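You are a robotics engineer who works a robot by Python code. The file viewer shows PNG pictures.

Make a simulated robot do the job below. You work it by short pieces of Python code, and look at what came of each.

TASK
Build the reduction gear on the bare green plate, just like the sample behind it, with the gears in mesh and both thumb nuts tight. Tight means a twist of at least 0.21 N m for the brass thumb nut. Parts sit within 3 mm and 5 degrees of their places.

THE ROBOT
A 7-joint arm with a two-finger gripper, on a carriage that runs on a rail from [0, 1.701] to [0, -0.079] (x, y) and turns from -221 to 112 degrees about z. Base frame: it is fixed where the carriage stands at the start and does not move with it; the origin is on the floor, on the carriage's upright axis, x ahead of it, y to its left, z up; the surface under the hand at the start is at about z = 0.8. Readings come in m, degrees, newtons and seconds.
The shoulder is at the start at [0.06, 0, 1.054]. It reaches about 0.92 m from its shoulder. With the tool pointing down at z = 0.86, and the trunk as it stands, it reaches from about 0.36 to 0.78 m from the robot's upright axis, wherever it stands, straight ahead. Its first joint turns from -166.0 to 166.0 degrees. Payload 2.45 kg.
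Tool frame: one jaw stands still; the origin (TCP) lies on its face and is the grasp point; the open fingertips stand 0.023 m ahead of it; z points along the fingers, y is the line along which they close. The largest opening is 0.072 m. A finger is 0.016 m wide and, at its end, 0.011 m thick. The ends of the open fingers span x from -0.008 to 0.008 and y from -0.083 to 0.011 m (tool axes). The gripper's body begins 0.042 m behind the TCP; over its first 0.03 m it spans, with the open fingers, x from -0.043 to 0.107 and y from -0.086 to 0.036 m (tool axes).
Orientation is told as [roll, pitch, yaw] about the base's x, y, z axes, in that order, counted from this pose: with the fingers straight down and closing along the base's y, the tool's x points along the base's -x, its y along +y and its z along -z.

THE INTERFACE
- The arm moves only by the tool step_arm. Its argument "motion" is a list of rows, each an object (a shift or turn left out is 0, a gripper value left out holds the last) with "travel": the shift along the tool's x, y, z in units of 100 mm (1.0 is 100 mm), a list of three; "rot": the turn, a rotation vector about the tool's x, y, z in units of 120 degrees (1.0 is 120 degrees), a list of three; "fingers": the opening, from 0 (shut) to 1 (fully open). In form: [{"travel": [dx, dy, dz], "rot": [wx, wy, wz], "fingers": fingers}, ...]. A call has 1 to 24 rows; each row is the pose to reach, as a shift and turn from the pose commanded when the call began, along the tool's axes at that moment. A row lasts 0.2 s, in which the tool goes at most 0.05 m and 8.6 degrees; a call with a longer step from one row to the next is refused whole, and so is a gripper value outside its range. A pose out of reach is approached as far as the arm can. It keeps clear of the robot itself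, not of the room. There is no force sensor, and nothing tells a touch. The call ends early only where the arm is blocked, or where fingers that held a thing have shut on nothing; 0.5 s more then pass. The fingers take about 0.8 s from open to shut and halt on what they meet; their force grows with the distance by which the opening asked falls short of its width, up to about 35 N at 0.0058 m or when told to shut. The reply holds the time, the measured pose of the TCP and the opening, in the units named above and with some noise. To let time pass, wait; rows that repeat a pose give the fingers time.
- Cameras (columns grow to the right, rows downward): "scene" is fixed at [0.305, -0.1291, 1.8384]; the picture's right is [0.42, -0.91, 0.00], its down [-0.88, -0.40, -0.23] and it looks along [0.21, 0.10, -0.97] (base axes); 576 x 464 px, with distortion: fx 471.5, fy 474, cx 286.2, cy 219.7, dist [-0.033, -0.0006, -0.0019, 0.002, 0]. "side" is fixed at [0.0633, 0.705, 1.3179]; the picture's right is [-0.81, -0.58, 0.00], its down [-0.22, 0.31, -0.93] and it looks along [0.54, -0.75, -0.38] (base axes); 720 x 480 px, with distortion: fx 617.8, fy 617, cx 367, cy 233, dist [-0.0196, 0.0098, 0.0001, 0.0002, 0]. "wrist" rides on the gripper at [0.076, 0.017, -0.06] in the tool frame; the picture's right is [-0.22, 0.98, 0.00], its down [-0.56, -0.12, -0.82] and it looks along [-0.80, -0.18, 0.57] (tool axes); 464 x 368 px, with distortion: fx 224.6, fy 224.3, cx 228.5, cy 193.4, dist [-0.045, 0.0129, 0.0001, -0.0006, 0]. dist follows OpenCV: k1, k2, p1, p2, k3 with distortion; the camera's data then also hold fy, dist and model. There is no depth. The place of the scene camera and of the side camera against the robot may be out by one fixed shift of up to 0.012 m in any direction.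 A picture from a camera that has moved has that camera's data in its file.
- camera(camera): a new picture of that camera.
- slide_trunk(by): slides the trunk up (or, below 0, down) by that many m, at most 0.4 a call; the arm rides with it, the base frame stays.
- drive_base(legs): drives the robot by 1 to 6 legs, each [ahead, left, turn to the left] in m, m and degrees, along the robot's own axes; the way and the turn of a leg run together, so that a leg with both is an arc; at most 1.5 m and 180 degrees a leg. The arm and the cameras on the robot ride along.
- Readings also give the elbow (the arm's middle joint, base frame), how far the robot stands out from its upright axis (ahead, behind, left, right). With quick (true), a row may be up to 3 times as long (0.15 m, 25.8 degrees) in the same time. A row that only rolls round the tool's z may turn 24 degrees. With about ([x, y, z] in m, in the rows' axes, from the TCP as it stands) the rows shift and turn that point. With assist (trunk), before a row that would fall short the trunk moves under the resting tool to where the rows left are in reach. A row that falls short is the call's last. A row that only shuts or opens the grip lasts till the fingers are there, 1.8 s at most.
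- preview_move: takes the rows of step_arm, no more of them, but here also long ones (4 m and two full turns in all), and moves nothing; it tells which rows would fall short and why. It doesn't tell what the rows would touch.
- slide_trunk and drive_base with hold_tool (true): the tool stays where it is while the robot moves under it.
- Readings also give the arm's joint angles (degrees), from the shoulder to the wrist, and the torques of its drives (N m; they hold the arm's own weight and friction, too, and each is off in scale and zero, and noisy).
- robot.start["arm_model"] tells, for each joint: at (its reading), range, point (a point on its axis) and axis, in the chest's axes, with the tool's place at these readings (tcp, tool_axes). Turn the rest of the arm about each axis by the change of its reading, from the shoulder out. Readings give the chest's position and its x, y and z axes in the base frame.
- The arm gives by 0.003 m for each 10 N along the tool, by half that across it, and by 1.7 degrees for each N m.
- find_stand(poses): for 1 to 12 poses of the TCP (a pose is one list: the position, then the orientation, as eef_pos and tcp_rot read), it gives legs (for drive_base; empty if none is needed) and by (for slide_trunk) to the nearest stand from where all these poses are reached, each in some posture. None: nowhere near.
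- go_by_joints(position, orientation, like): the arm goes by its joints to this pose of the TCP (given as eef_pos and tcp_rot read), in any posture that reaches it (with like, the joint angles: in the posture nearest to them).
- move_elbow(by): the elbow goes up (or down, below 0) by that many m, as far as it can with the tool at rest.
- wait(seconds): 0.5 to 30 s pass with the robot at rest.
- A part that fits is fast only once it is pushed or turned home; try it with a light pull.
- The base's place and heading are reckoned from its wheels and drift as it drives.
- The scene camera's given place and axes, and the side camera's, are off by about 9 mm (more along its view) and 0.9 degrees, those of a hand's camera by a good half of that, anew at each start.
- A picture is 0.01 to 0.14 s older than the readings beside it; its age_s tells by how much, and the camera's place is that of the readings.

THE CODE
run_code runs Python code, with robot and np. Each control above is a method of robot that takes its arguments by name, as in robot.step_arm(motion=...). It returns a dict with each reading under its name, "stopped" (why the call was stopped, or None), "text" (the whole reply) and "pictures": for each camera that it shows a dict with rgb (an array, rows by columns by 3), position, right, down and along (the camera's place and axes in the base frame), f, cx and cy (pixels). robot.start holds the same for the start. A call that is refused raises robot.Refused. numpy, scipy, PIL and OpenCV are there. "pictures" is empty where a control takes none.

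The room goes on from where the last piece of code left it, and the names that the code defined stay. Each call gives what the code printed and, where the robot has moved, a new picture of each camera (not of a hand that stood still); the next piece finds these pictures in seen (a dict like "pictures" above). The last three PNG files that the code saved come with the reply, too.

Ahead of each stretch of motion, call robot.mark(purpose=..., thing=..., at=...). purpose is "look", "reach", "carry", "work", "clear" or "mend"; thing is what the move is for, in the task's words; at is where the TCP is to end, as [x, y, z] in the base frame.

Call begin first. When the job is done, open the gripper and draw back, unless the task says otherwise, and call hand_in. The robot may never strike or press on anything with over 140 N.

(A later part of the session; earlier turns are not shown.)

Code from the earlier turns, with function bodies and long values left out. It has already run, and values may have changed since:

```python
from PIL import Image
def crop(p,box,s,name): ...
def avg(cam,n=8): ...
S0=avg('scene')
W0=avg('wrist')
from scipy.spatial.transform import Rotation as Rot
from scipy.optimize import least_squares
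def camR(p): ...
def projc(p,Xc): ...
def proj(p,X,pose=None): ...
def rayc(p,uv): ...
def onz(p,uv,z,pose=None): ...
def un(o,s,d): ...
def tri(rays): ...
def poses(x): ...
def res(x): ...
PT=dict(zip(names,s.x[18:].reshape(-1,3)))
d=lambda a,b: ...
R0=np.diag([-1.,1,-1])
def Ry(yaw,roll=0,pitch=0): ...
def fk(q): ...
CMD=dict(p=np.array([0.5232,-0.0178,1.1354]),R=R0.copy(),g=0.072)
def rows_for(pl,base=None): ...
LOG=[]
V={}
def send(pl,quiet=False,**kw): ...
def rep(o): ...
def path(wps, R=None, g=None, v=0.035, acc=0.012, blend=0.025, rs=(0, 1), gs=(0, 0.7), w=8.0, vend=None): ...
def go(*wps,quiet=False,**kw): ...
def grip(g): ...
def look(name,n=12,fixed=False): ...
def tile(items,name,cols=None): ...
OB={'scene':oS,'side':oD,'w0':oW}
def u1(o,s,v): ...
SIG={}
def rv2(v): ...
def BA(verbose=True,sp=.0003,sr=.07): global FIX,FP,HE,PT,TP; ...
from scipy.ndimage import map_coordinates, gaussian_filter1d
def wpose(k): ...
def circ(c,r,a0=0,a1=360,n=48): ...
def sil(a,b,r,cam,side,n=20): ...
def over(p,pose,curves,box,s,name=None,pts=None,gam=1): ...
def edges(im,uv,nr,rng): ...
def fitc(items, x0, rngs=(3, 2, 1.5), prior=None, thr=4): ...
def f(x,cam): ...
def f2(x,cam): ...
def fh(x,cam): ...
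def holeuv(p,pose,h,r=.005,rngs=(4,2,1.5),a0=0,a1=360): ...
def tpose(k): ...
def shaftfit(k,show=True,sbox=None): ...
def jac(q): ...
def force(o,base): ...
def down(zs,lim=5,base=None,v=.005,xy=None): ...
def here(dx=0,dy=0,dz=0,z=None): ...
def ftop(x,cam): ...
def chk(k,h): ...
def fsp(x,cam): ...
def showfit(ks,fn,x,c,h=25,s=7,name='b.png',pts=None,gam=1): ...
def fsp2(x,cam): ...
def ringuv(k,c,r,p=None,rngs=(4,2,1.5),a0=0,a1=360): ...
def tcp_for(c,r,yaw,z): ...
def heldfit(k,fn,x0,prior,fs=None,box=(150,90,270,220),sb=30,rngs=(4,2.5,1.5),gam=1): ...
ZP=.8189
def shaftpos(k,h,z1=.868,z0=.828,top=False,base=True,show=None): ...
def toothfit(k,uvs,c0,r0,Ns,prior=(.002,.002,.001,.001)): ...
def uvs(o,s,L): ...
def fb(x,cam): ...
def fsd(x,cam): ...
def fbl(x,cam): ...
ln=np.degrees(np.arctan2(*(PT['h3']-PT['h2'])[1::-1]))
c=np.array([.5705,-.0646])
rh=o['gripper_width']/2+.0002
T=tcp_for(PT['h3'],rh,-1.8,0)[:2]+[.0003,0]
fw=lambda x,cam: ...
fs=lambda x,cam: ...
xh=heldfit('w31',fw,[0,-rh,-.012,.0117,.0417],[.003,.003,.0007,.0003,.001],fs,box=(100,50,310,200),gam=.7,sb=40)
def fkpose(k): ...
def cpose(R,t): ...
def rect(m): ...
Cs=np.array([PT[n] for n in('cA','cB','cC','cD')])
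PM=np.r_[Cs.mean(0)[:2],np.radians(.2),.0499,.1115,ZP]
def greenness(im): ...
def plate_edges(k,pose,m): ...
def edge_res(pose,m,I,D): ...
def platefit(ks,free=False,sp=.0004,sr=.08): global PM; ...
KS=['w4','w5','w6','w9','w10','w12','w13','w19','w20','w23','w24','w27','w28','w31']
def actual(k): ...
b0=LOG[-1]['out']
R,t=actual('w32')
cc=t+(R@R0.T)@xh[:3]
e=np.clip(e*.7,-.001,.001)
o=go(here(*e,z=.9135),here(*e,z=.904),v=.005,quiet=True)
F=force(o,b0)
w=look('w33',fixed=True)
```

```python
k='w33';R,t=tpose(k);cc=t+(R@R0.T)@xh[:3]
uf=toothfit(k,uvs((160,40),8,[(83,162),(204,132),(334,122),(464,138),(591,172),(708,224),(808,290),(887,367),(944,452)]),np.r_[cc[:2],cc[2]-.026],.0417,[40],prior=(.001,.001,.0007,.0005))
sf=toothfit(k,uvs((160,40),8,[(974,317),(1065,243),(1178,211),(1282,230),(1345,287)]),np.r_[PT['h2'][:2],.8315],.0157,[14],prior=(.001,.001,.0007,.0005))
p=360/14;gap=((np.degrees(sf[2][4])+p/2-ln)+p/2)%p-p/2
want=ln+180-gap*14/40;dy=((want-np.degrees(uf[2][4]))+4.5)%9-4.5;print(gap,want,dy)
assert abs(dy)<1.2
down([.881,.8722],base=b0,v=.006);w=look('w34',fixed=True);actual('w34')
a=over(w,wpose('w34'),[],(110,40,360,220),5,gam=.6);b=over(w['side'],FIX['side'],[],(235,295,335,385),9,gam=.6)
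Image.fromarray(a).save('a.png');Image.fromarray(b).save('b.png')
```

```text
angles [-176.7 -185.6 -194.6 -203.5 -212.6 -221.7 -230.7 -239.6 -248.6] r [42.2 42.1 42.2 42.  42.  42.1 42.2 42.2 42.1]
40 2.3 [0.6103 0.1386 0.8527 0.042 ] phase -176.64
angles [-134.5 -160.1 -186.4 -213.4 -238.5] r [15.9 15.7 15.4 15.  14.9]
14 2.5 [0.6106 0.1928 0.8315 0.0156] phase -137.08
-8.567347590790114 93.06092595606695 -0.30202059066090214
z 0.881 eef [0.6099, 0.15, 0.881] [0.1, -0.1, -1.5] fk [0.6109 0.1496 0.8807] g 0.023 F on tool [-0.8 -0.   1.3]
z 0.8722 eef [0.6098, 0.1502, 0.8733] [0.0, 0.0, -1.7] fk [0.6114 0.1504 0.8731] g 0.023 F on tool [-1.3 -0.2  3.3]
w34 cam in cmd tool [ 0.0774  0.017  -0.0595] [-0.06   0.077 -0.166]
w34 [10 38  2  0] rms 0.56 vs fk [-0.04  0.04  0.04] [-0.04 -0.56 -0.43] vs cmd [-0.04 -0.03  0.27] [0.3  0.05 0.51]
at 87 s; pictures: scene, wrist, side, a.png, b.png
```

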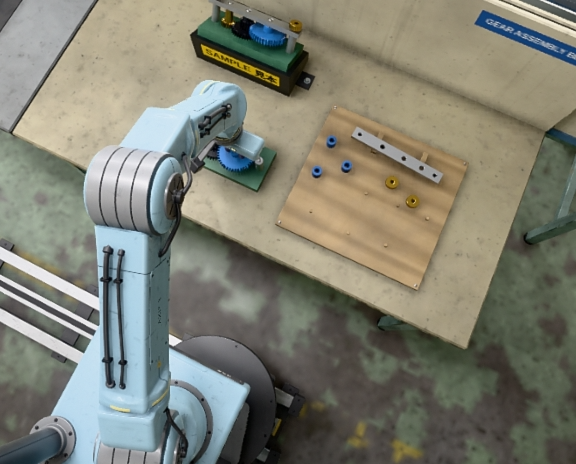

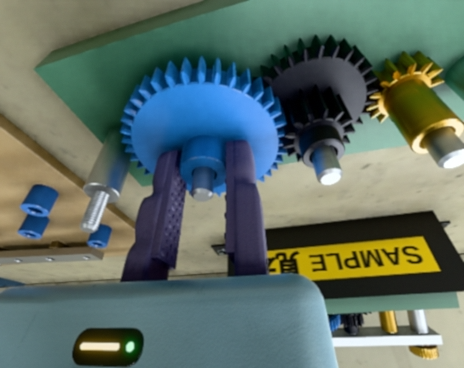

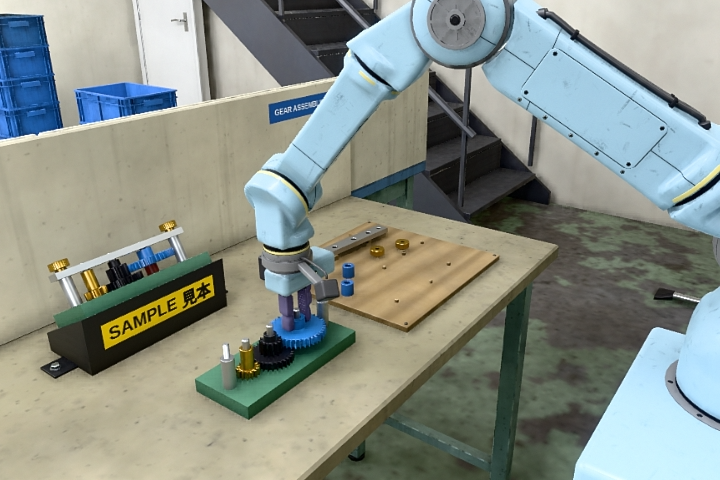

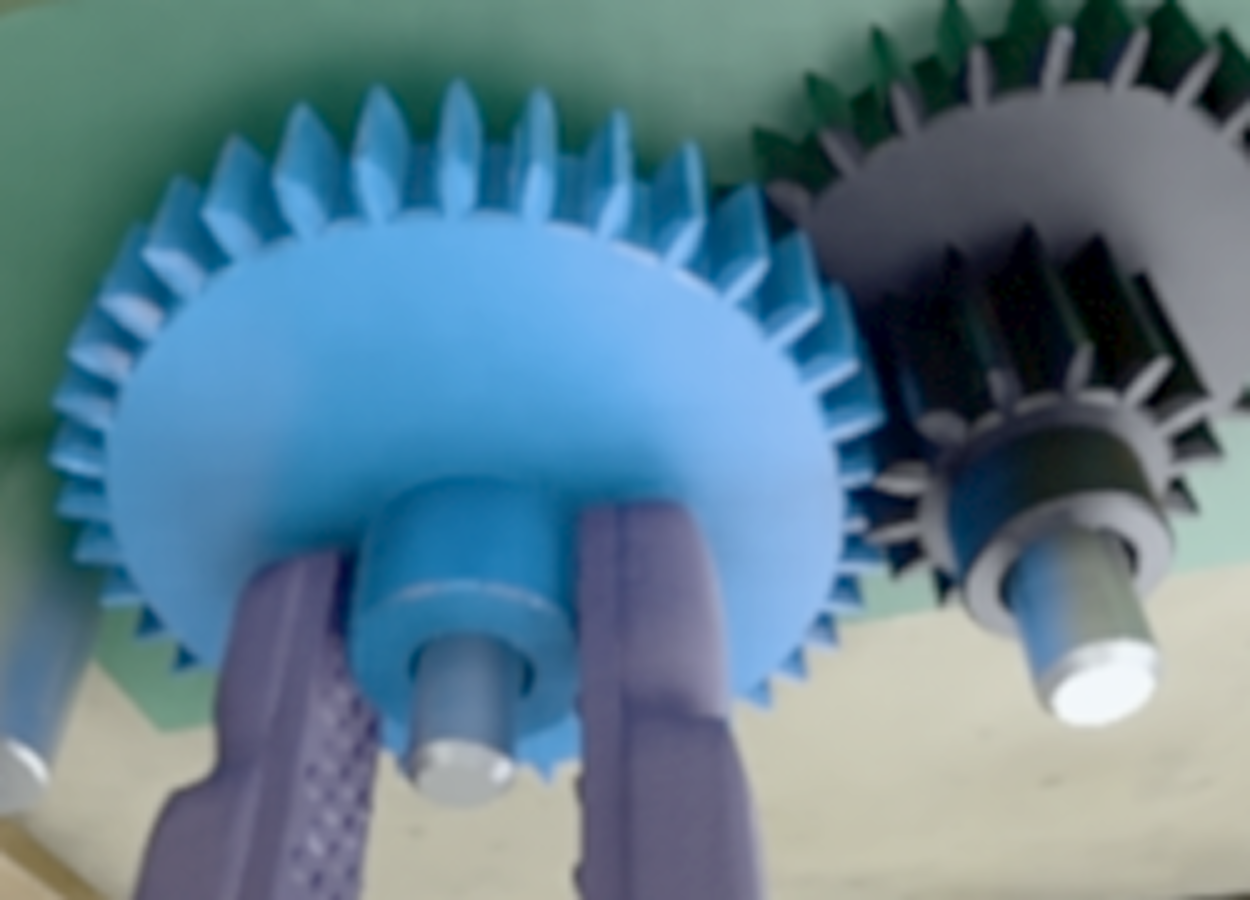

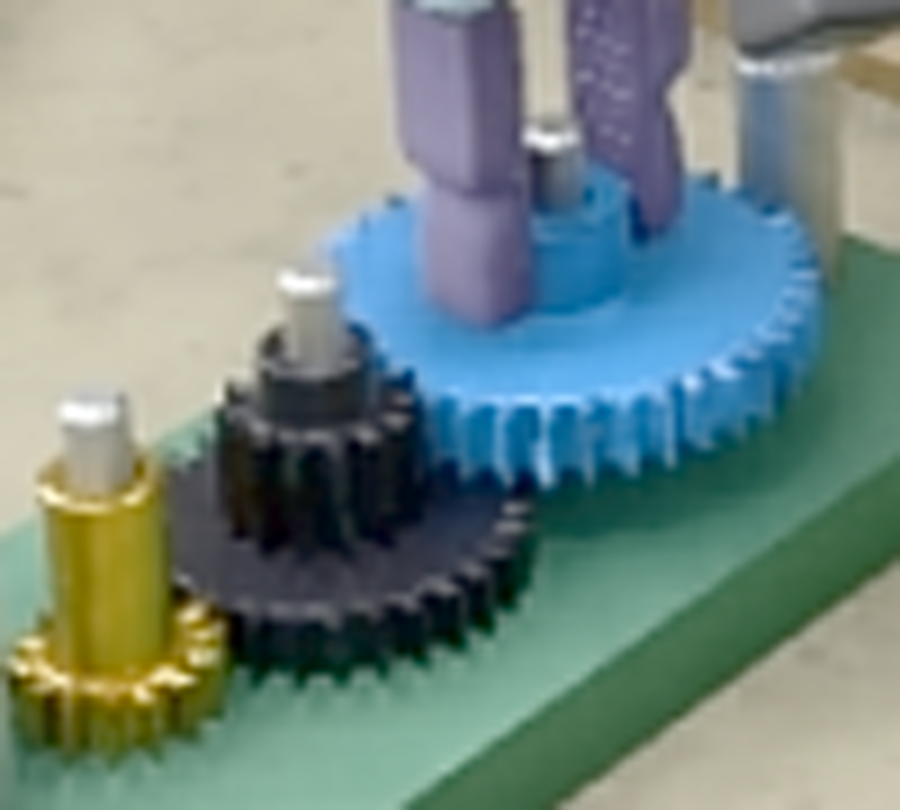

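```python
print(onz(S0,[[545,130],[400,68]],.8,FIX['scene']))
def barpts(x):
    u=np.array([-np.sin(x[2]),np.cos(x[2]),0]);v=np.array([np.cos(x[2]),np.sin(x[2]),0]);c=np.array([x[0],x[1],x[3]]);return c,u,v
def fbar(x,cam):
    c,u,v=barpts(x);L=lambda a,b,n=25:np.linspace(a,b,n)
    return [L(c-v*x[4]-u*.1,c-v*x[4]+u*.1,40),L(c+v*x[4]-u*.1,c+v*x[4]+u*.1,40),L(c-v*x[4]-u*.1-[0,0,x[6]],c-v*x[4]+u*.1-[0,0,x[6]],40),L(c+u*x[5]-v*.009,c+u*x[5]+v*.009,8),L(c-u*x[5]-v*.009,c-u*x[5]+v*.009,8)]
ks=('w11','w17','w2')
xbar=fitc([(V[k],wpose(k),fbar) for k in ks]+[(V['w31']['side'],FIX['side'],fbar),(V['w31']['scene'],FIX['scene'],lambda x,c:[q for i,q in enumerate(fbar(x,c)) if i!=2])],[.7674,-.1858,np.radians(-5.35),.8302,.012,.105,.01]);print(xbar,np.degrees(xbar[2]),fitc.sd*1e3,fitc.rms)
over(V['w17'],wpose('w17'),fbar(xbar,None),(20,150,350,240),5,'a.png',pts=fitc.pts[1])
over(V['w31']['scene'],FIX['scene'],fbar(xbar,None),(340,115,455,195),10,'b.png',pts=fitc.pts[-1])
yb=90+np.degrees(xbar[2]);cb=xbar[:2]
pl=path([here(dy=.0012,z=.88),here(dy=.0012,z=.94),tcp_for(cb,xbar[4]+.003,yb,.925),tcp_for(cb,xbar[4]+.003,yb,.865)],R=Ry(yb),rs=(.12,.9),blend=.035,g=.038,gs=(.3,1))
print(len(pl));print(robot.preview_move(motion=rows_for(pl[:23]+[(tcp_for(cb,xbar[4],yb,.84),Ry(yb),None)]))['text'])
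```

```text
[[ 0.991  -0.4841  0.8   ]
 [ 0.9911 -0.1117  0.8   ]]
[ 0.7677 -0.1891 -0.0915  0.8295  0.0133  0.1074  0.0101] -5.242585320517706 [0.0989 0.1138 0.4886 0.085  0.0389 0.1108 0.0563] 0.26903390983113196
17
every row is in reach
at 87 s; pictures: scene, wrist, side, a.png, b.png
```

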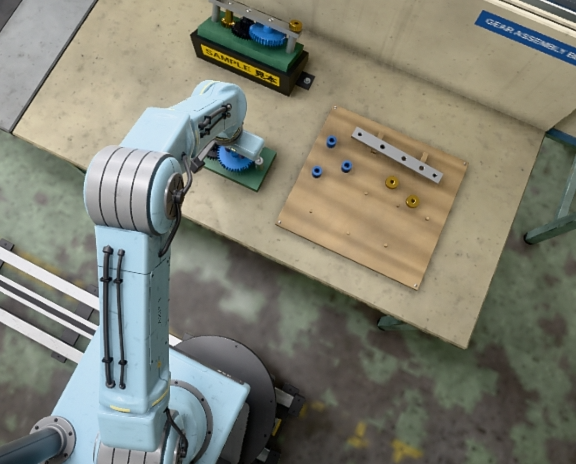

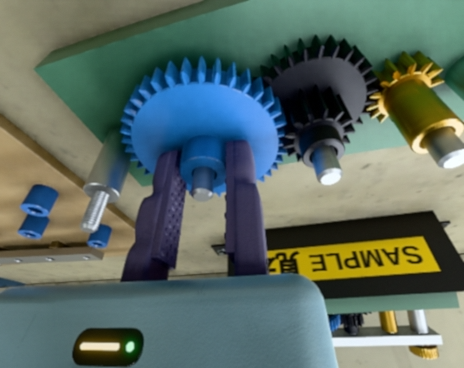

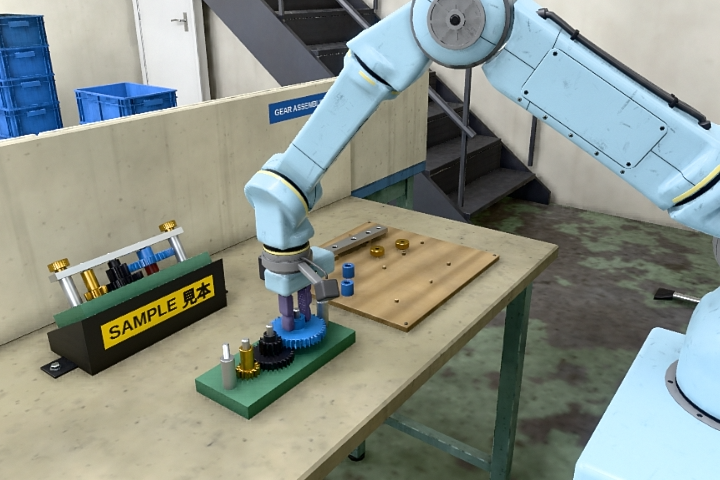

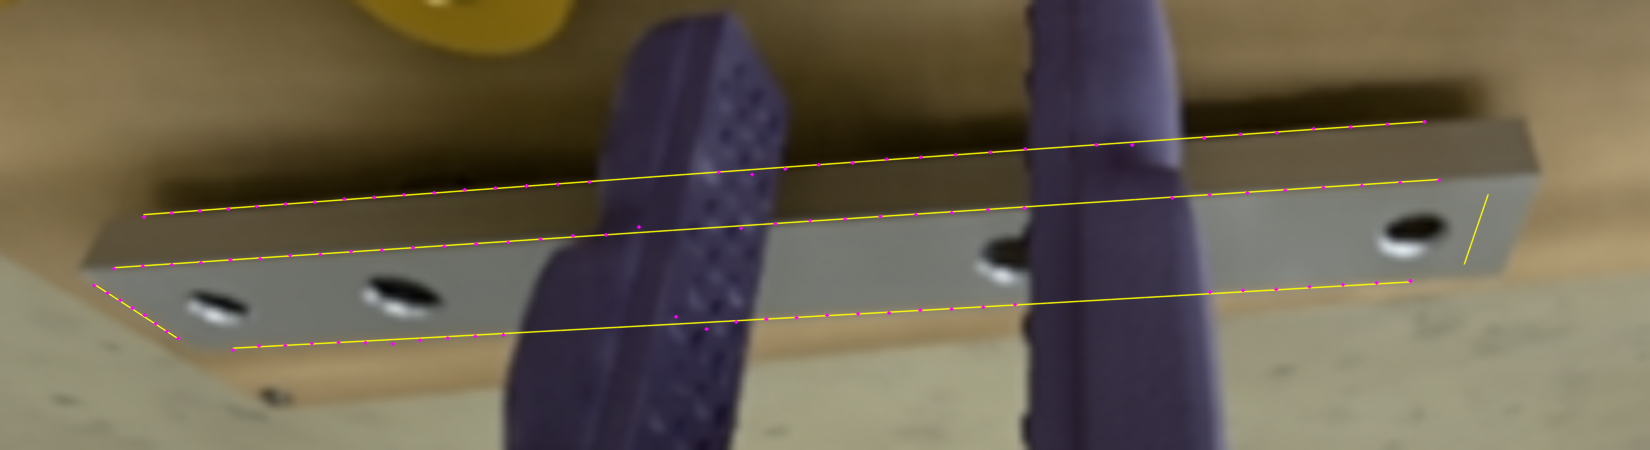

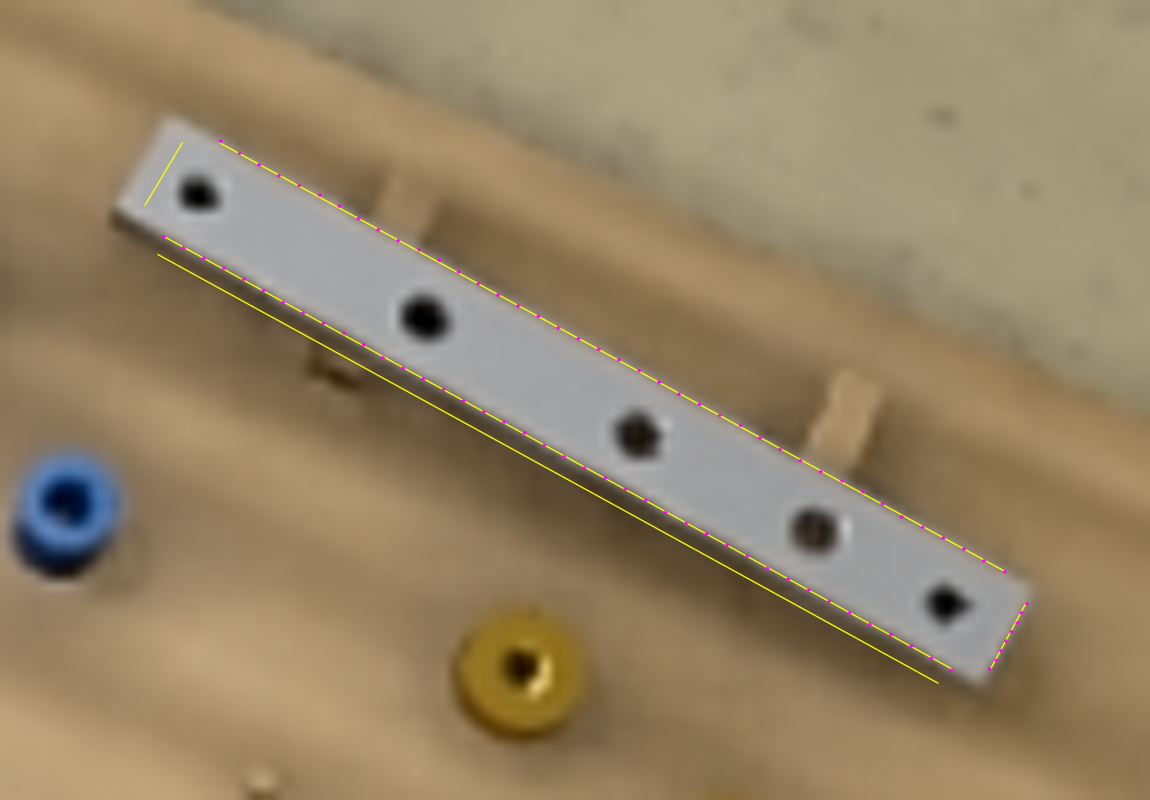

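```python
xbar=fitc([(V[k],wpose(k),fbar) for k in ks]+[(V['w31']['side'],FIX['side'],fbar),(V['w31']['scene'],FIX['scene'],lambda x,c:[q for i,q in enumerate(fbar(x,c)) if i!=2])],[.768,-.1857,np.radians(-5.25),.8295,.0133,.111,.01]);print(xbar,np.degrees(xbar[2]),fitc.rms)
yb=90+np.degrees(xbar[2]);cb=xbar[:2]
robot.mark(purpose='clear',thing='blue gear',at=here(z=.92).tolist())
send([(here(),CMD['R'],.038)],quiet=True);w=look('w35')
robot.mark(purpose='reach',thing='top bar',at=tcp_for(cb,xbar[4],yb,.84).tolist())
go(here(dy=.0012,z=.88),here(dy=.0012,z=.94),tcp_for(cb,xbar[4]+.003,yb,.925),tcp_for(cb,xbar[4]+.003,yb,.865),R=Ry(yb),rs=(.12,.9),blend=.035)
w=look('w36',fixed=True);TP['w36']=fkpose('w36');FIX['w36']=cpose(*TP['w36'])
over(w,wpose('w36'),fbar(xbar,None)[:2]+[circ(PT[n],.005) for n in('b1','b2','b3','b4')],(0,0,464,280),3,'a.png');crop(w['side'],(205,280,345,395),8,'c.png')
```

```text
[ 0.7679 -0.186  -0.0916  0.8295  0.0133  0.1104  0.0101] -5.248427839891542 0.2908073475596698
w35 cam in cmd tool [ 0.0774  0.0178 -0.0593] [-0.049  0.085 -0.26 ]
t 91.7 cmd [ 0.7517 -0.1846  0.865 ] eef [0.7516, -0.1843, 0.8651] [-0.2, 0.0, 84.8] g 0.0381 
  q [18.4, 73.9, 11.9, 38.4, -35.3, 81.0, -118.5] tau [-0.88, -23.37, 1.74, -6.71, 0.14, -0.19, -0.31] 
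  fk [ 0.7511 -0.1839  0.8649] [-0.07 -0.11 84.84] trunk [-0.537, 0.053]
w36 cam in cmd tool [ 0.0757  0.0171 -0.0591] [ 0.105 -0.072  0.07 ]
at 92 s; pictures: scene, wrist, side, a.png, c.png
```

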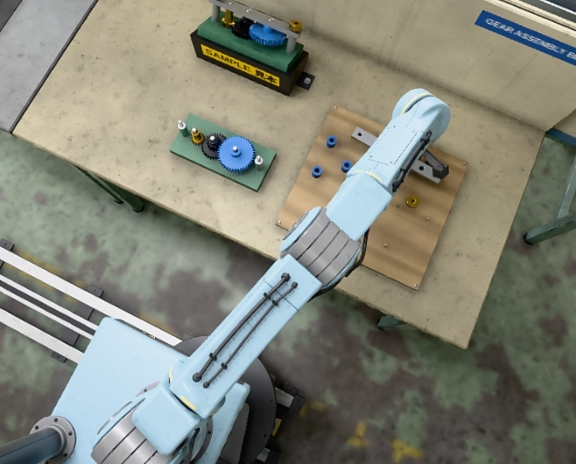

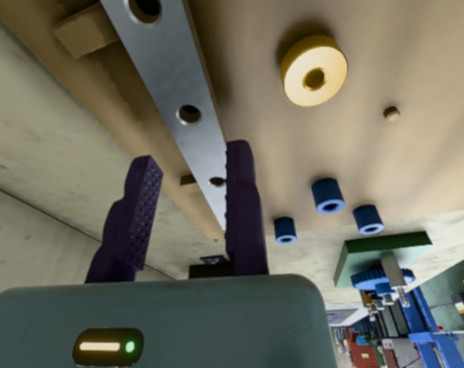

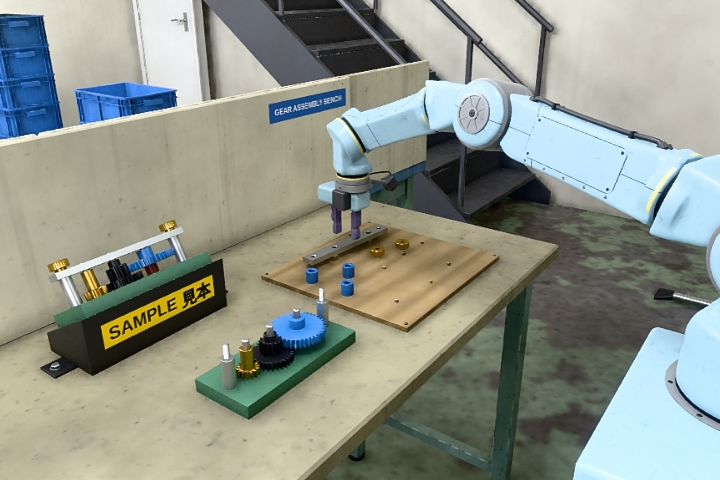

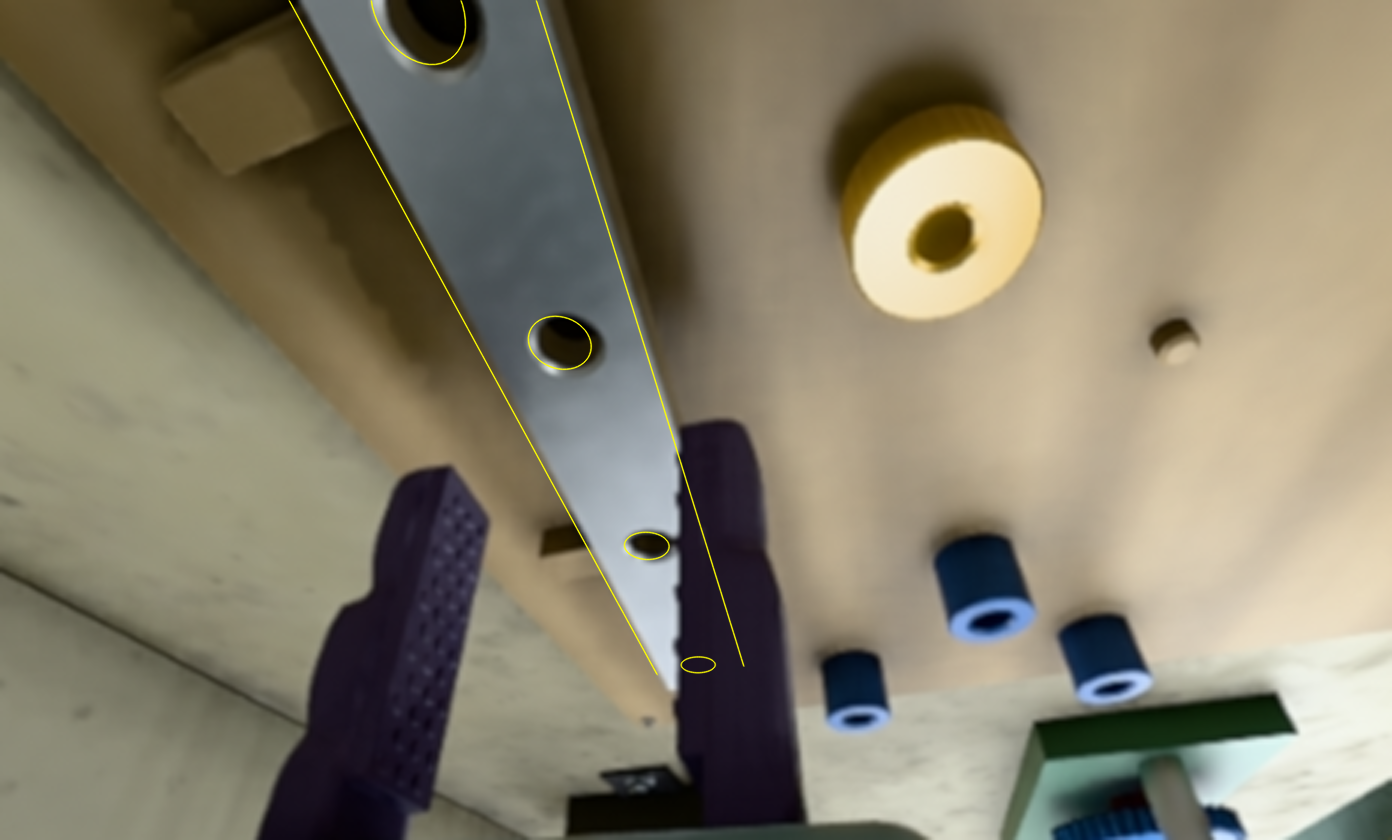

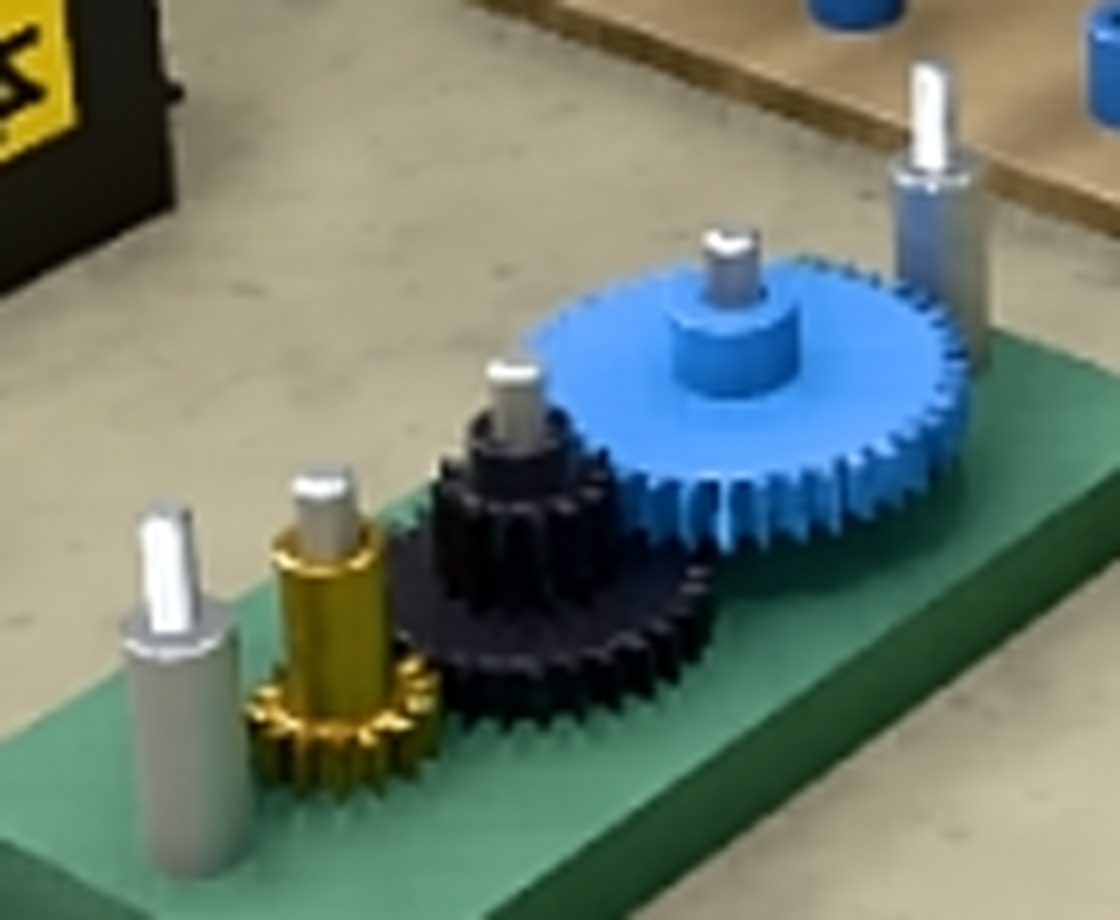

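```python
OB['w36']=un((0,0),3,dict(b3=(566,346),b2=(650,546),n1=(943,237),hd1=(858,718),hd2=(992,619),sA=(648,721),cB=(1041,758),cC=(1297,733)))
OB['w23']=un((0,0),3,dict(cD=(928,237)))
OB['w19']=un((50,0),4,dict(cC=(67,131),cB=(401,613)))
for k in('w23','w19','w27'):
    OB.setdefault(k,{})
OB['w27']['u1']=ringuv('w27',PT['u1'],.009,a0=90,a1=300)[0];OB['w27']['u2']=ringuv('w27',PT['u2'],.009,a0=0,a1=240)[0]
OB['w19']['u2']=ringuv('w19',PT['u2'],.009,a0=0,a1=240)[0]
for k in('w23','w19','w27'):
    for n,X in zip(('cA','cB','cC','cD'),rect(PM)):
        u=proj(W0,X,wpose(k))[0]
        if 0<u[0]<464 and -20<u[1]<368: OB[k][n]=u;SIG[k,n]=.3
# use the mean of commanded and joint-derived pose as the prior of each view
for k in OB:
    if k in V and 'cmd0' not in V[k]:
        V[k]['cmd0']=dict(V[k]['cmd']);R,t=fkpose(k);c=V[k]['cmd0']
        V[k]['cmd']=dict(c,p=.35*c['p']+.65*t,R=rv2(.65*Rot.from_matrix(R@c['R'].T).as_rotvec())@c['R']);V[k]['loose']=1
BA(verbose=['h1','h2','h3','u1','u2','t1','t2','cA','cB','cC','cD','b1','b2','b3','b4','b5','n1','n2'],sp=.0004)
platefit(KS+['w32','w33'],True)
```

```text
cost 91.08268226796196 516 HE [-0.1506  0.3345 -0.2045] [ 0.0794  0.0176 -0.0583] sd [0.0678 0.0605 0.0552] [0.0003 0.0002 0.0004] finger [-0.0004 -0.      0.0008]
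w0 drot [0.04 0.01 0.02] dp mm [-0.02  0.12  0.39]
w1 drot [-0.01 -0.01  0.  ] dp mm [-0.03 -0.05  0.08]
w2 drot [0.03 0.03 0.  ] dp mm [-0.04  0.12 -0.16]
w3 drot [ 0.01  0.05 -0.  ] dp mm [-0.21 -0.36  0.06]
w4 drot [-0.   -0.02 -0.04] dp mm [ 0.15 -0.51 -0.08]
w17 drot [-0.11 -0.02  0.  ] dp mm [ 0.1   0.17 -0.31]
w11 drot [ 0.01 -0.03 -0.06] dp mm [-0.04  0.2   0.09]
w36 drot [ 0.02 -0.02  0.01] dp mm [ 0.14 -0.08  0.54]
w23 drot [-0.02  0.01  0.02] dp mm [-0.31 -0.24 -0.31]
w19 drot [ 0.   -0.    0.01] dp mm [ 0.07 -0.   -0.26]
w27 drot [0.04 0.02 0.01] dp mm [0.15 0.74 0.09]
[[-0.4, -0.2], [0.1, -0.2], [0.0, 0.7], [0.2, 0.2], [-0.2, -0.0], [0.0, -0.6], [-0.2, 0.3], [-0.1, 0.2], [0.1, 0.4]]
h1 [0.6101 0.2379 0.8197] [0.39 0.36 0.5 ] {}
h2 [0.6102 0.1937 0.8197] [0.37 0.33 0.49] {}
h3 [0.6102 0.1393 0.8197] [0.34 0.31 0.49] {}
u1 [0.6099 0.2707 0.8632] [0.43 0.39 0.5 ] {}
u2 [0.6101 0.0811 0.8632] [0.33 0.29 0.49] {}
t1 [0.61   0.2707 0.8846] [0.44 0.4  0.63] {}
t2 [0.6101 0.0811 0.8846] [0.34 0.3  0.63] {'w0': [0.5, 0.0]}
cA [0.6601 0.2875 0.8197] [0.46 0.41 0.5 ] {'w0': [-0.9, 0.4]}
cB [0.6603 0.064  0.8197] [0.34 0.29 0.49] {'w36': [0.9, 0.4]}
cC [0.5603 0.0638 0.8197] [0.33 0.34 0.49] {}
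cD [0.56   0.2871 0.8197] [0.48 0.48 0.5 ] {}
b1 [ 0.7758 -0.0912  0.8309] [0.47 0.29 0.49] {}
b2 [ 0.7705 -0.1494  0.8309] [0.36 0.36 0.48] {}
b3 [ 0.7654 -0.2034  0.8309] [0.36 0.31 0.48] {}
b4 [ 0.7612 -0.2473  0.8309] [0.47 0.45 0.49] {}
b5 [ 0.7579 -0.2798  0.8309] [0.49 0.51 0.49] {}
n1 [ 0.7057 -0.2007  0.8251] [0.35 0.3  0.47] {'w3': [-0.4, 0.8], 'w17': [0.6, -0.1]}
n2 [ 0.6849 -0.259   0.8251] [0.42 0.47 0.49] {'w0': [0.0, 0.6]}
plate [ 0.6098  0.1759 -0.0005  0.0501  0.1117  0.8204] -0.02757763206248805
w4 [99 37  0 23] rms 0.17 vs fk [-0.03  0.01 -0.01] [-0.06 -0.52 -0.03] vs cmd [ 0.    0.01 -0.01] [-0.09 -0.27  0.3 ]
w5 [71 17  0 33] rms 0.14 vs fk [ 0.02  0.01 -0.01] [-0.19 -0.25 -0.31] vs cmd [ 0.06 -0.   -0.05] [-0.09 -0.27  0.16]
w6 [74 17  0 35] rms 0.14 vs fk [ 0.03  0.01 -0.11] [-0.28  0.3   0.27] vs cmd [-0.04 -0.01 -0.06] [ 0.38 -0.04  1.93]
w9 [74 35  0 22] rms 0.21 vs fk [ 0.01  0.03 -0.  ] [-0.17 -0.09 -1.03] vs cmd [-0.   -0.02 -0.04] [-0.45  0.13 -0.38]
w10 [63 28  0 24] rms 0.11 vs fk [ 0.01  0.03 -0.03] [-0.46 -0.55 -0.52] vs cmd [ 0.01 -0.06 -0.04] [ 0.15 -0.06  2.35]
w12 [66 37  0  6] rms 0.43 vs fk [-0.03 -0.01 -0.01] [ 0.27 -0.29 -0.15] vs cmd [-0.    0.07 -0.11] [0.92 0.36 0.38]
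w13 [43 37  1  0] rms 0.16 vs fk [0.02 0.01 0.01] [ 0.09  0.1  -0.47] vs cmd [-0.05 -0.35 -0.07] [ 1.05 -0.14  1.51]
w19 [57 37  1 11] rms 0.16 vs fk [ 0.04  0.   -0.  ] [ 0.11  0.23 -0.07] vs cmd [ 0.1  -0.02  0.06] [-0.04 -0.02  0.06]
w20 [30 38  1  0] rms 0.3 vs fk [0.02 0.   0.01] [ 0.22  0.15 -0.06] vs cmd [ 0.12 -0.09  0.19] [ 0.75 -0.31  1.32]
w23 [60  0 16 29] rms 0.27 vs fk [-0.    0.    0.02] [-0.23  0.04  0.74] vs cmd [-0.04  0.01  0.03] [-0.56  0.15  0.28]
w24 [24  0 20 28] rms 0.4 vs fk [-0.03 -0.01  0.01] [-0.69 -0.08  0.31] vs cmd [-0.07 -0.05 -0.04] [-0.31  0.07  2.06]
w27 [55 42  2 26] rms 0.18 vs fk [0.05 0.01 0.01] [0.06 0.73 0.94] vs cmd [0.07 0.07 0.02] [0.07 0.81 0.43]
w28 [37 22  0 27] rms 0.17 vs fk [ 0.02 -0.02  0.02] [0.37 0.64 1.4 ] vs cmd [0.15 0.13 0.01] [0.77 0.12 1.24]
w31 [34 29  0 19] rms 0.1 vs fk [-0.   -0.03 -0.01] [ 0.61 -0.14  0.31] vs cmd [-0.02  0.02  0.21] [-0.54  1.2   0.34]
w32 [33 30  2 17] rms 0.29 vs fk [-0.02  0.01  0.01] [ 0.   -0.04 -0.34] vs cmd [-0.05 -0.02  0.31] [-0.13  0.89  0.16]
w33 [27 34  1  4] rms 0.64 vs fk [ 0.02  0.   -0.  ] [ 0.24 -0.01 -0.07] vs cmd [-0.03 -0.01  0.29] [-0.29  0.31 -0.28]
at 92 s; pictures: none, as the robot has not moved
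```

```python
def fbar2(x,cam):
    c,u,v=barpts(x);return [np.linspace(c-v*x[4]-u*.06,c-v*x[4]+u*.0,30),np.linspace(c+v*x[4]-u*.06,c+v*x[4]+u*.09,50)]
cb=(PT['b1']+PT['b5'])[:2]/2
x=fitc([(V['w36'],wpose('w36'),fbar2)],[*cb,np.radians(-5.4),.8309,.0131],prior=[.002,1e-5,.01,1e-5,.001]);print(cb,x,np.degrees(x[2]),fitc.rms)
yb=90+np.degrees(x[2]);cb=x[:2]
go(tcp_for(cb,.0152,yb,.852),tcp_for(cb,.0133,yb,.839),R=Ry(yb),v=.01);w=look('w37')
o=grip(0);w=look('g8',fixed=True)
tile([(V['w37'],(40,0,300,280),3),(w,(40,0,300,280),3)],'a.png')
```

```text
[ 0.7668 -0.1855] [ 0.7671 -0.1855 -0.0943  0.8309  0.013 ] -5.404495515466699 0.10600948088747707
t 92.7 cmd [ 0.7538 -0.1843  0.839 ] eef [0.7526, -0.1842, 0.8391] [-0.2, 0.0, 84.8] g 0.0381 
  q [18.1, 76.9, 11.9, 36.2, -35.1, 79.8, -118.1] tau [-0.69, -23.17, 1.54, -6.82, 0.14, -0.3, -0.25] 
  fk [ 0.7542 -0.1832  0.8393] [-0.2  -0.11 84.82] trunk [-0.537, 0.053]
w37 cam in cmd tool [ 0.074   0.0165 -0.0598] [ 0.126 -0.05  -0.15 ]
t 93.5 cmd [ 0.7538 -0.1843  0.839 ] eef [0.7527, -0.1842, 0.8393] [-0.2, 0.0, 84.8] g 0.0255 
  q [18.1, 76.9, 11.9, 36.2, -35.1, 79.9, -118.1] tau [-0.6, -22.7, 1.41, -6.82, 0.17, -0.06, -0.33] 
  fk [ 0.7539 -0.183   0.8393] [-0.12 -0.15 84.77] trunk [-0.537, 0.053]
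g8 cam in cmd tool [ 0.074   0.0165 -0.0599] [ 0.133 -0.05  -0.15 ]
at 94 s; pictures: scene, wrist, side, a.png
```

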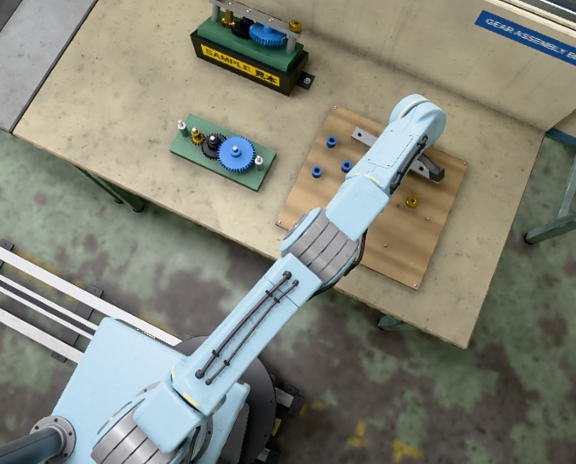

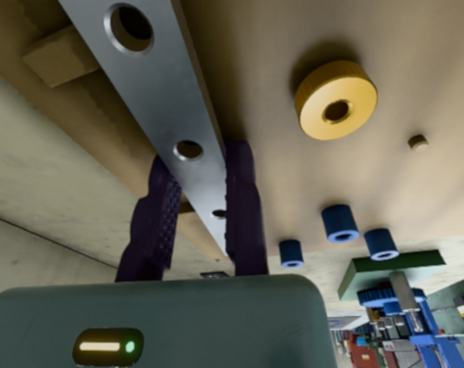

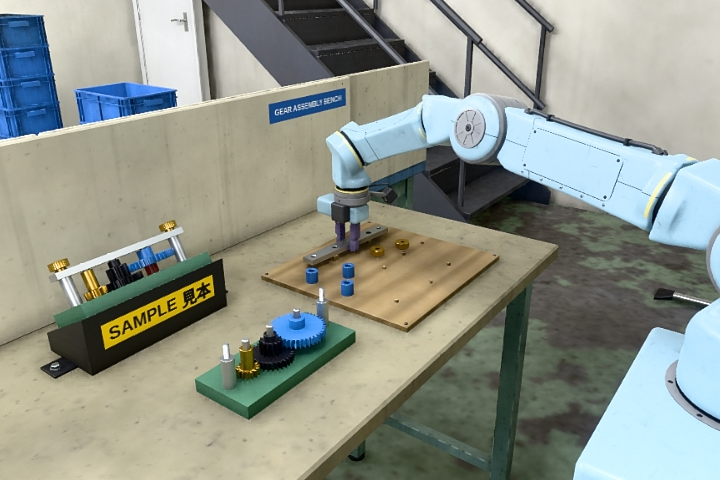

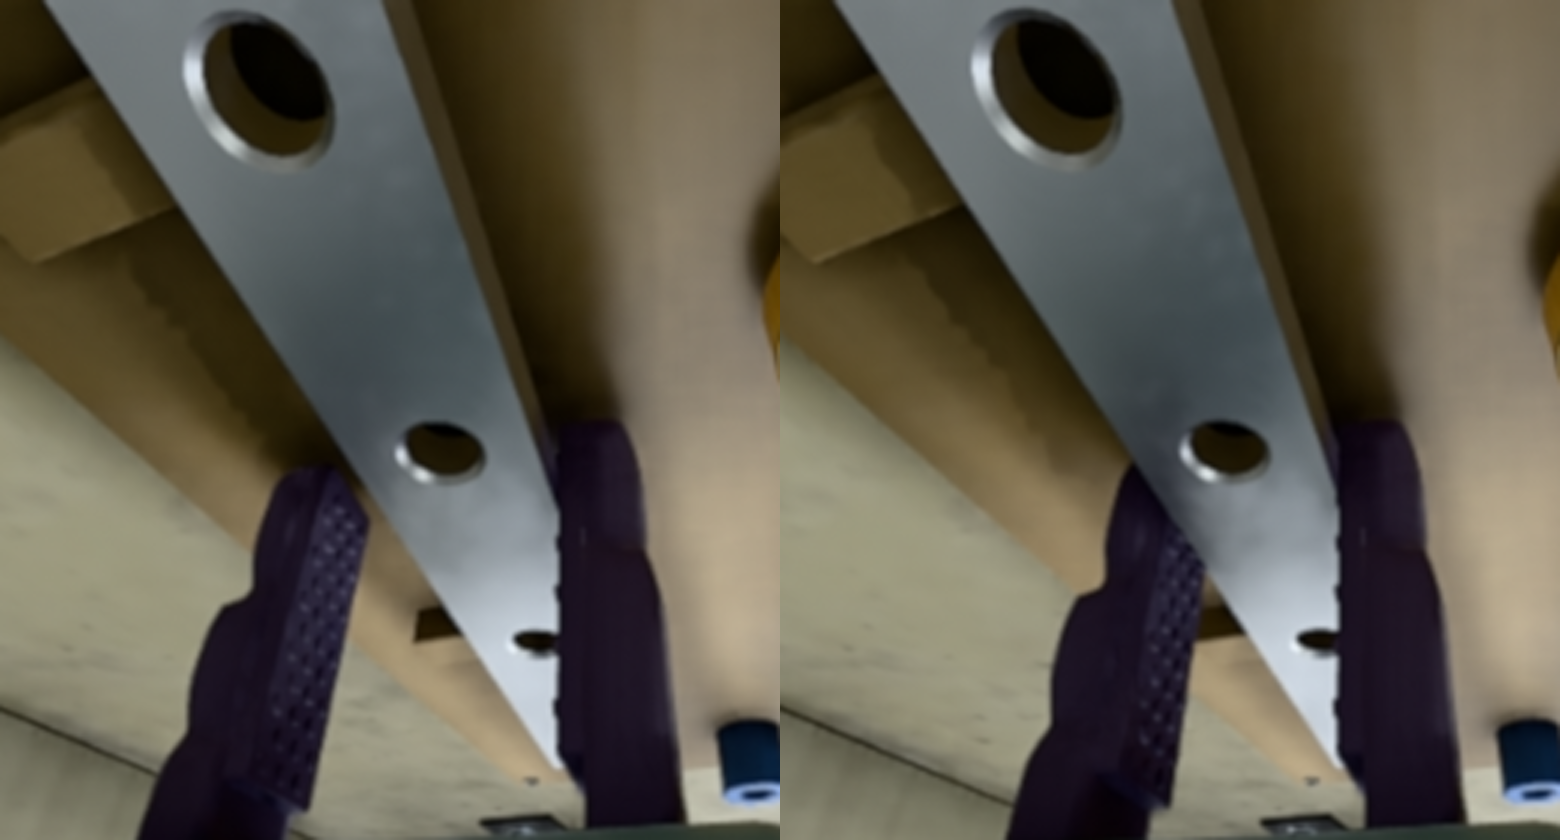

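```python
cp=(PT['u1']+PT['u2'])[:2]/2;yp=np.degrees(np.arctan2(*(PT['u2']-PT['u1'])[1::-1]));print(cp,yp)
T=tcp_for(cp,.0128,yp,0)[:2]+[0,-.001]
A=CMD['p'].copy();n=24;pl=[]
ru=np.r_[0,0,np.cumsum(np.r_[.55,np.ones(20),.55])];ru/=ru[-1]
for i in range(n):
    s=np.clip((i-1)/22,0,1);s=s*s*(3-2*s)*.6+s*.4
    zz=A[2]+(.928-A[2])*[.1,.3,.52,.7,.84,.93,.98,1][min(i,7)]
    pl.append((np.r_[A[:2]+(T-A[:2])*s,zz],Ry(yb+(yp-yb)*ru[i]),None))
print(np.diff(ru).max()*(yb-yp))
ends=np.array([[p+R@[sx*.112,-.013,.018] for sx in(1,-1)] for p,R,g in pl]).reshape(-1,3)
print('max x near sample',ends[ends[:,1]>.03,0].max())
pv=robot.preview_move(motion=rows_for(pl))['text'];print(pv)
assert 'every row' in pv
robot.mark(purpose='carry',thing='top bar',at=[*T,0.882])
o=send(pl);w=look('w38',fixed=True)
crop(w,(0,0,464,280),3,'a.png');crop(w['side'],(195,265,355,395),8,'b.png');crop(w['scene'],(160,95,290,200),8,'c.png')
```

```text
[0.61   0.1759] -89.94057003539736
8.271851872982504
max x near sample 0.6622619713168837
every row is in reach
t 98.7 cmd [0.6228 0.1749 0.928 ] eef [0.6224, 0.1759, 0.9268] [0.1, -0.1, -89.9] g 0.0255 
  q [-35.2, 51.1, -30.3, 85.1, 13.4, 60.8, 69.1] tau [-0.96, -19.5, -1.43, -5.27, 0.23, 0.04, -0.37] 
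  fk [0.6227 0.1757 0.9281] [  0.    -0.11 -89.81] trunk [-0.537, 0.053]
w38 cam in cmd tool [ 0.0773  0.0173 -0.0585] [-0.073 -0.134 -0.039]
at 99 s; pictures: scene, wrist, side, a.png, b.png, c.png
```

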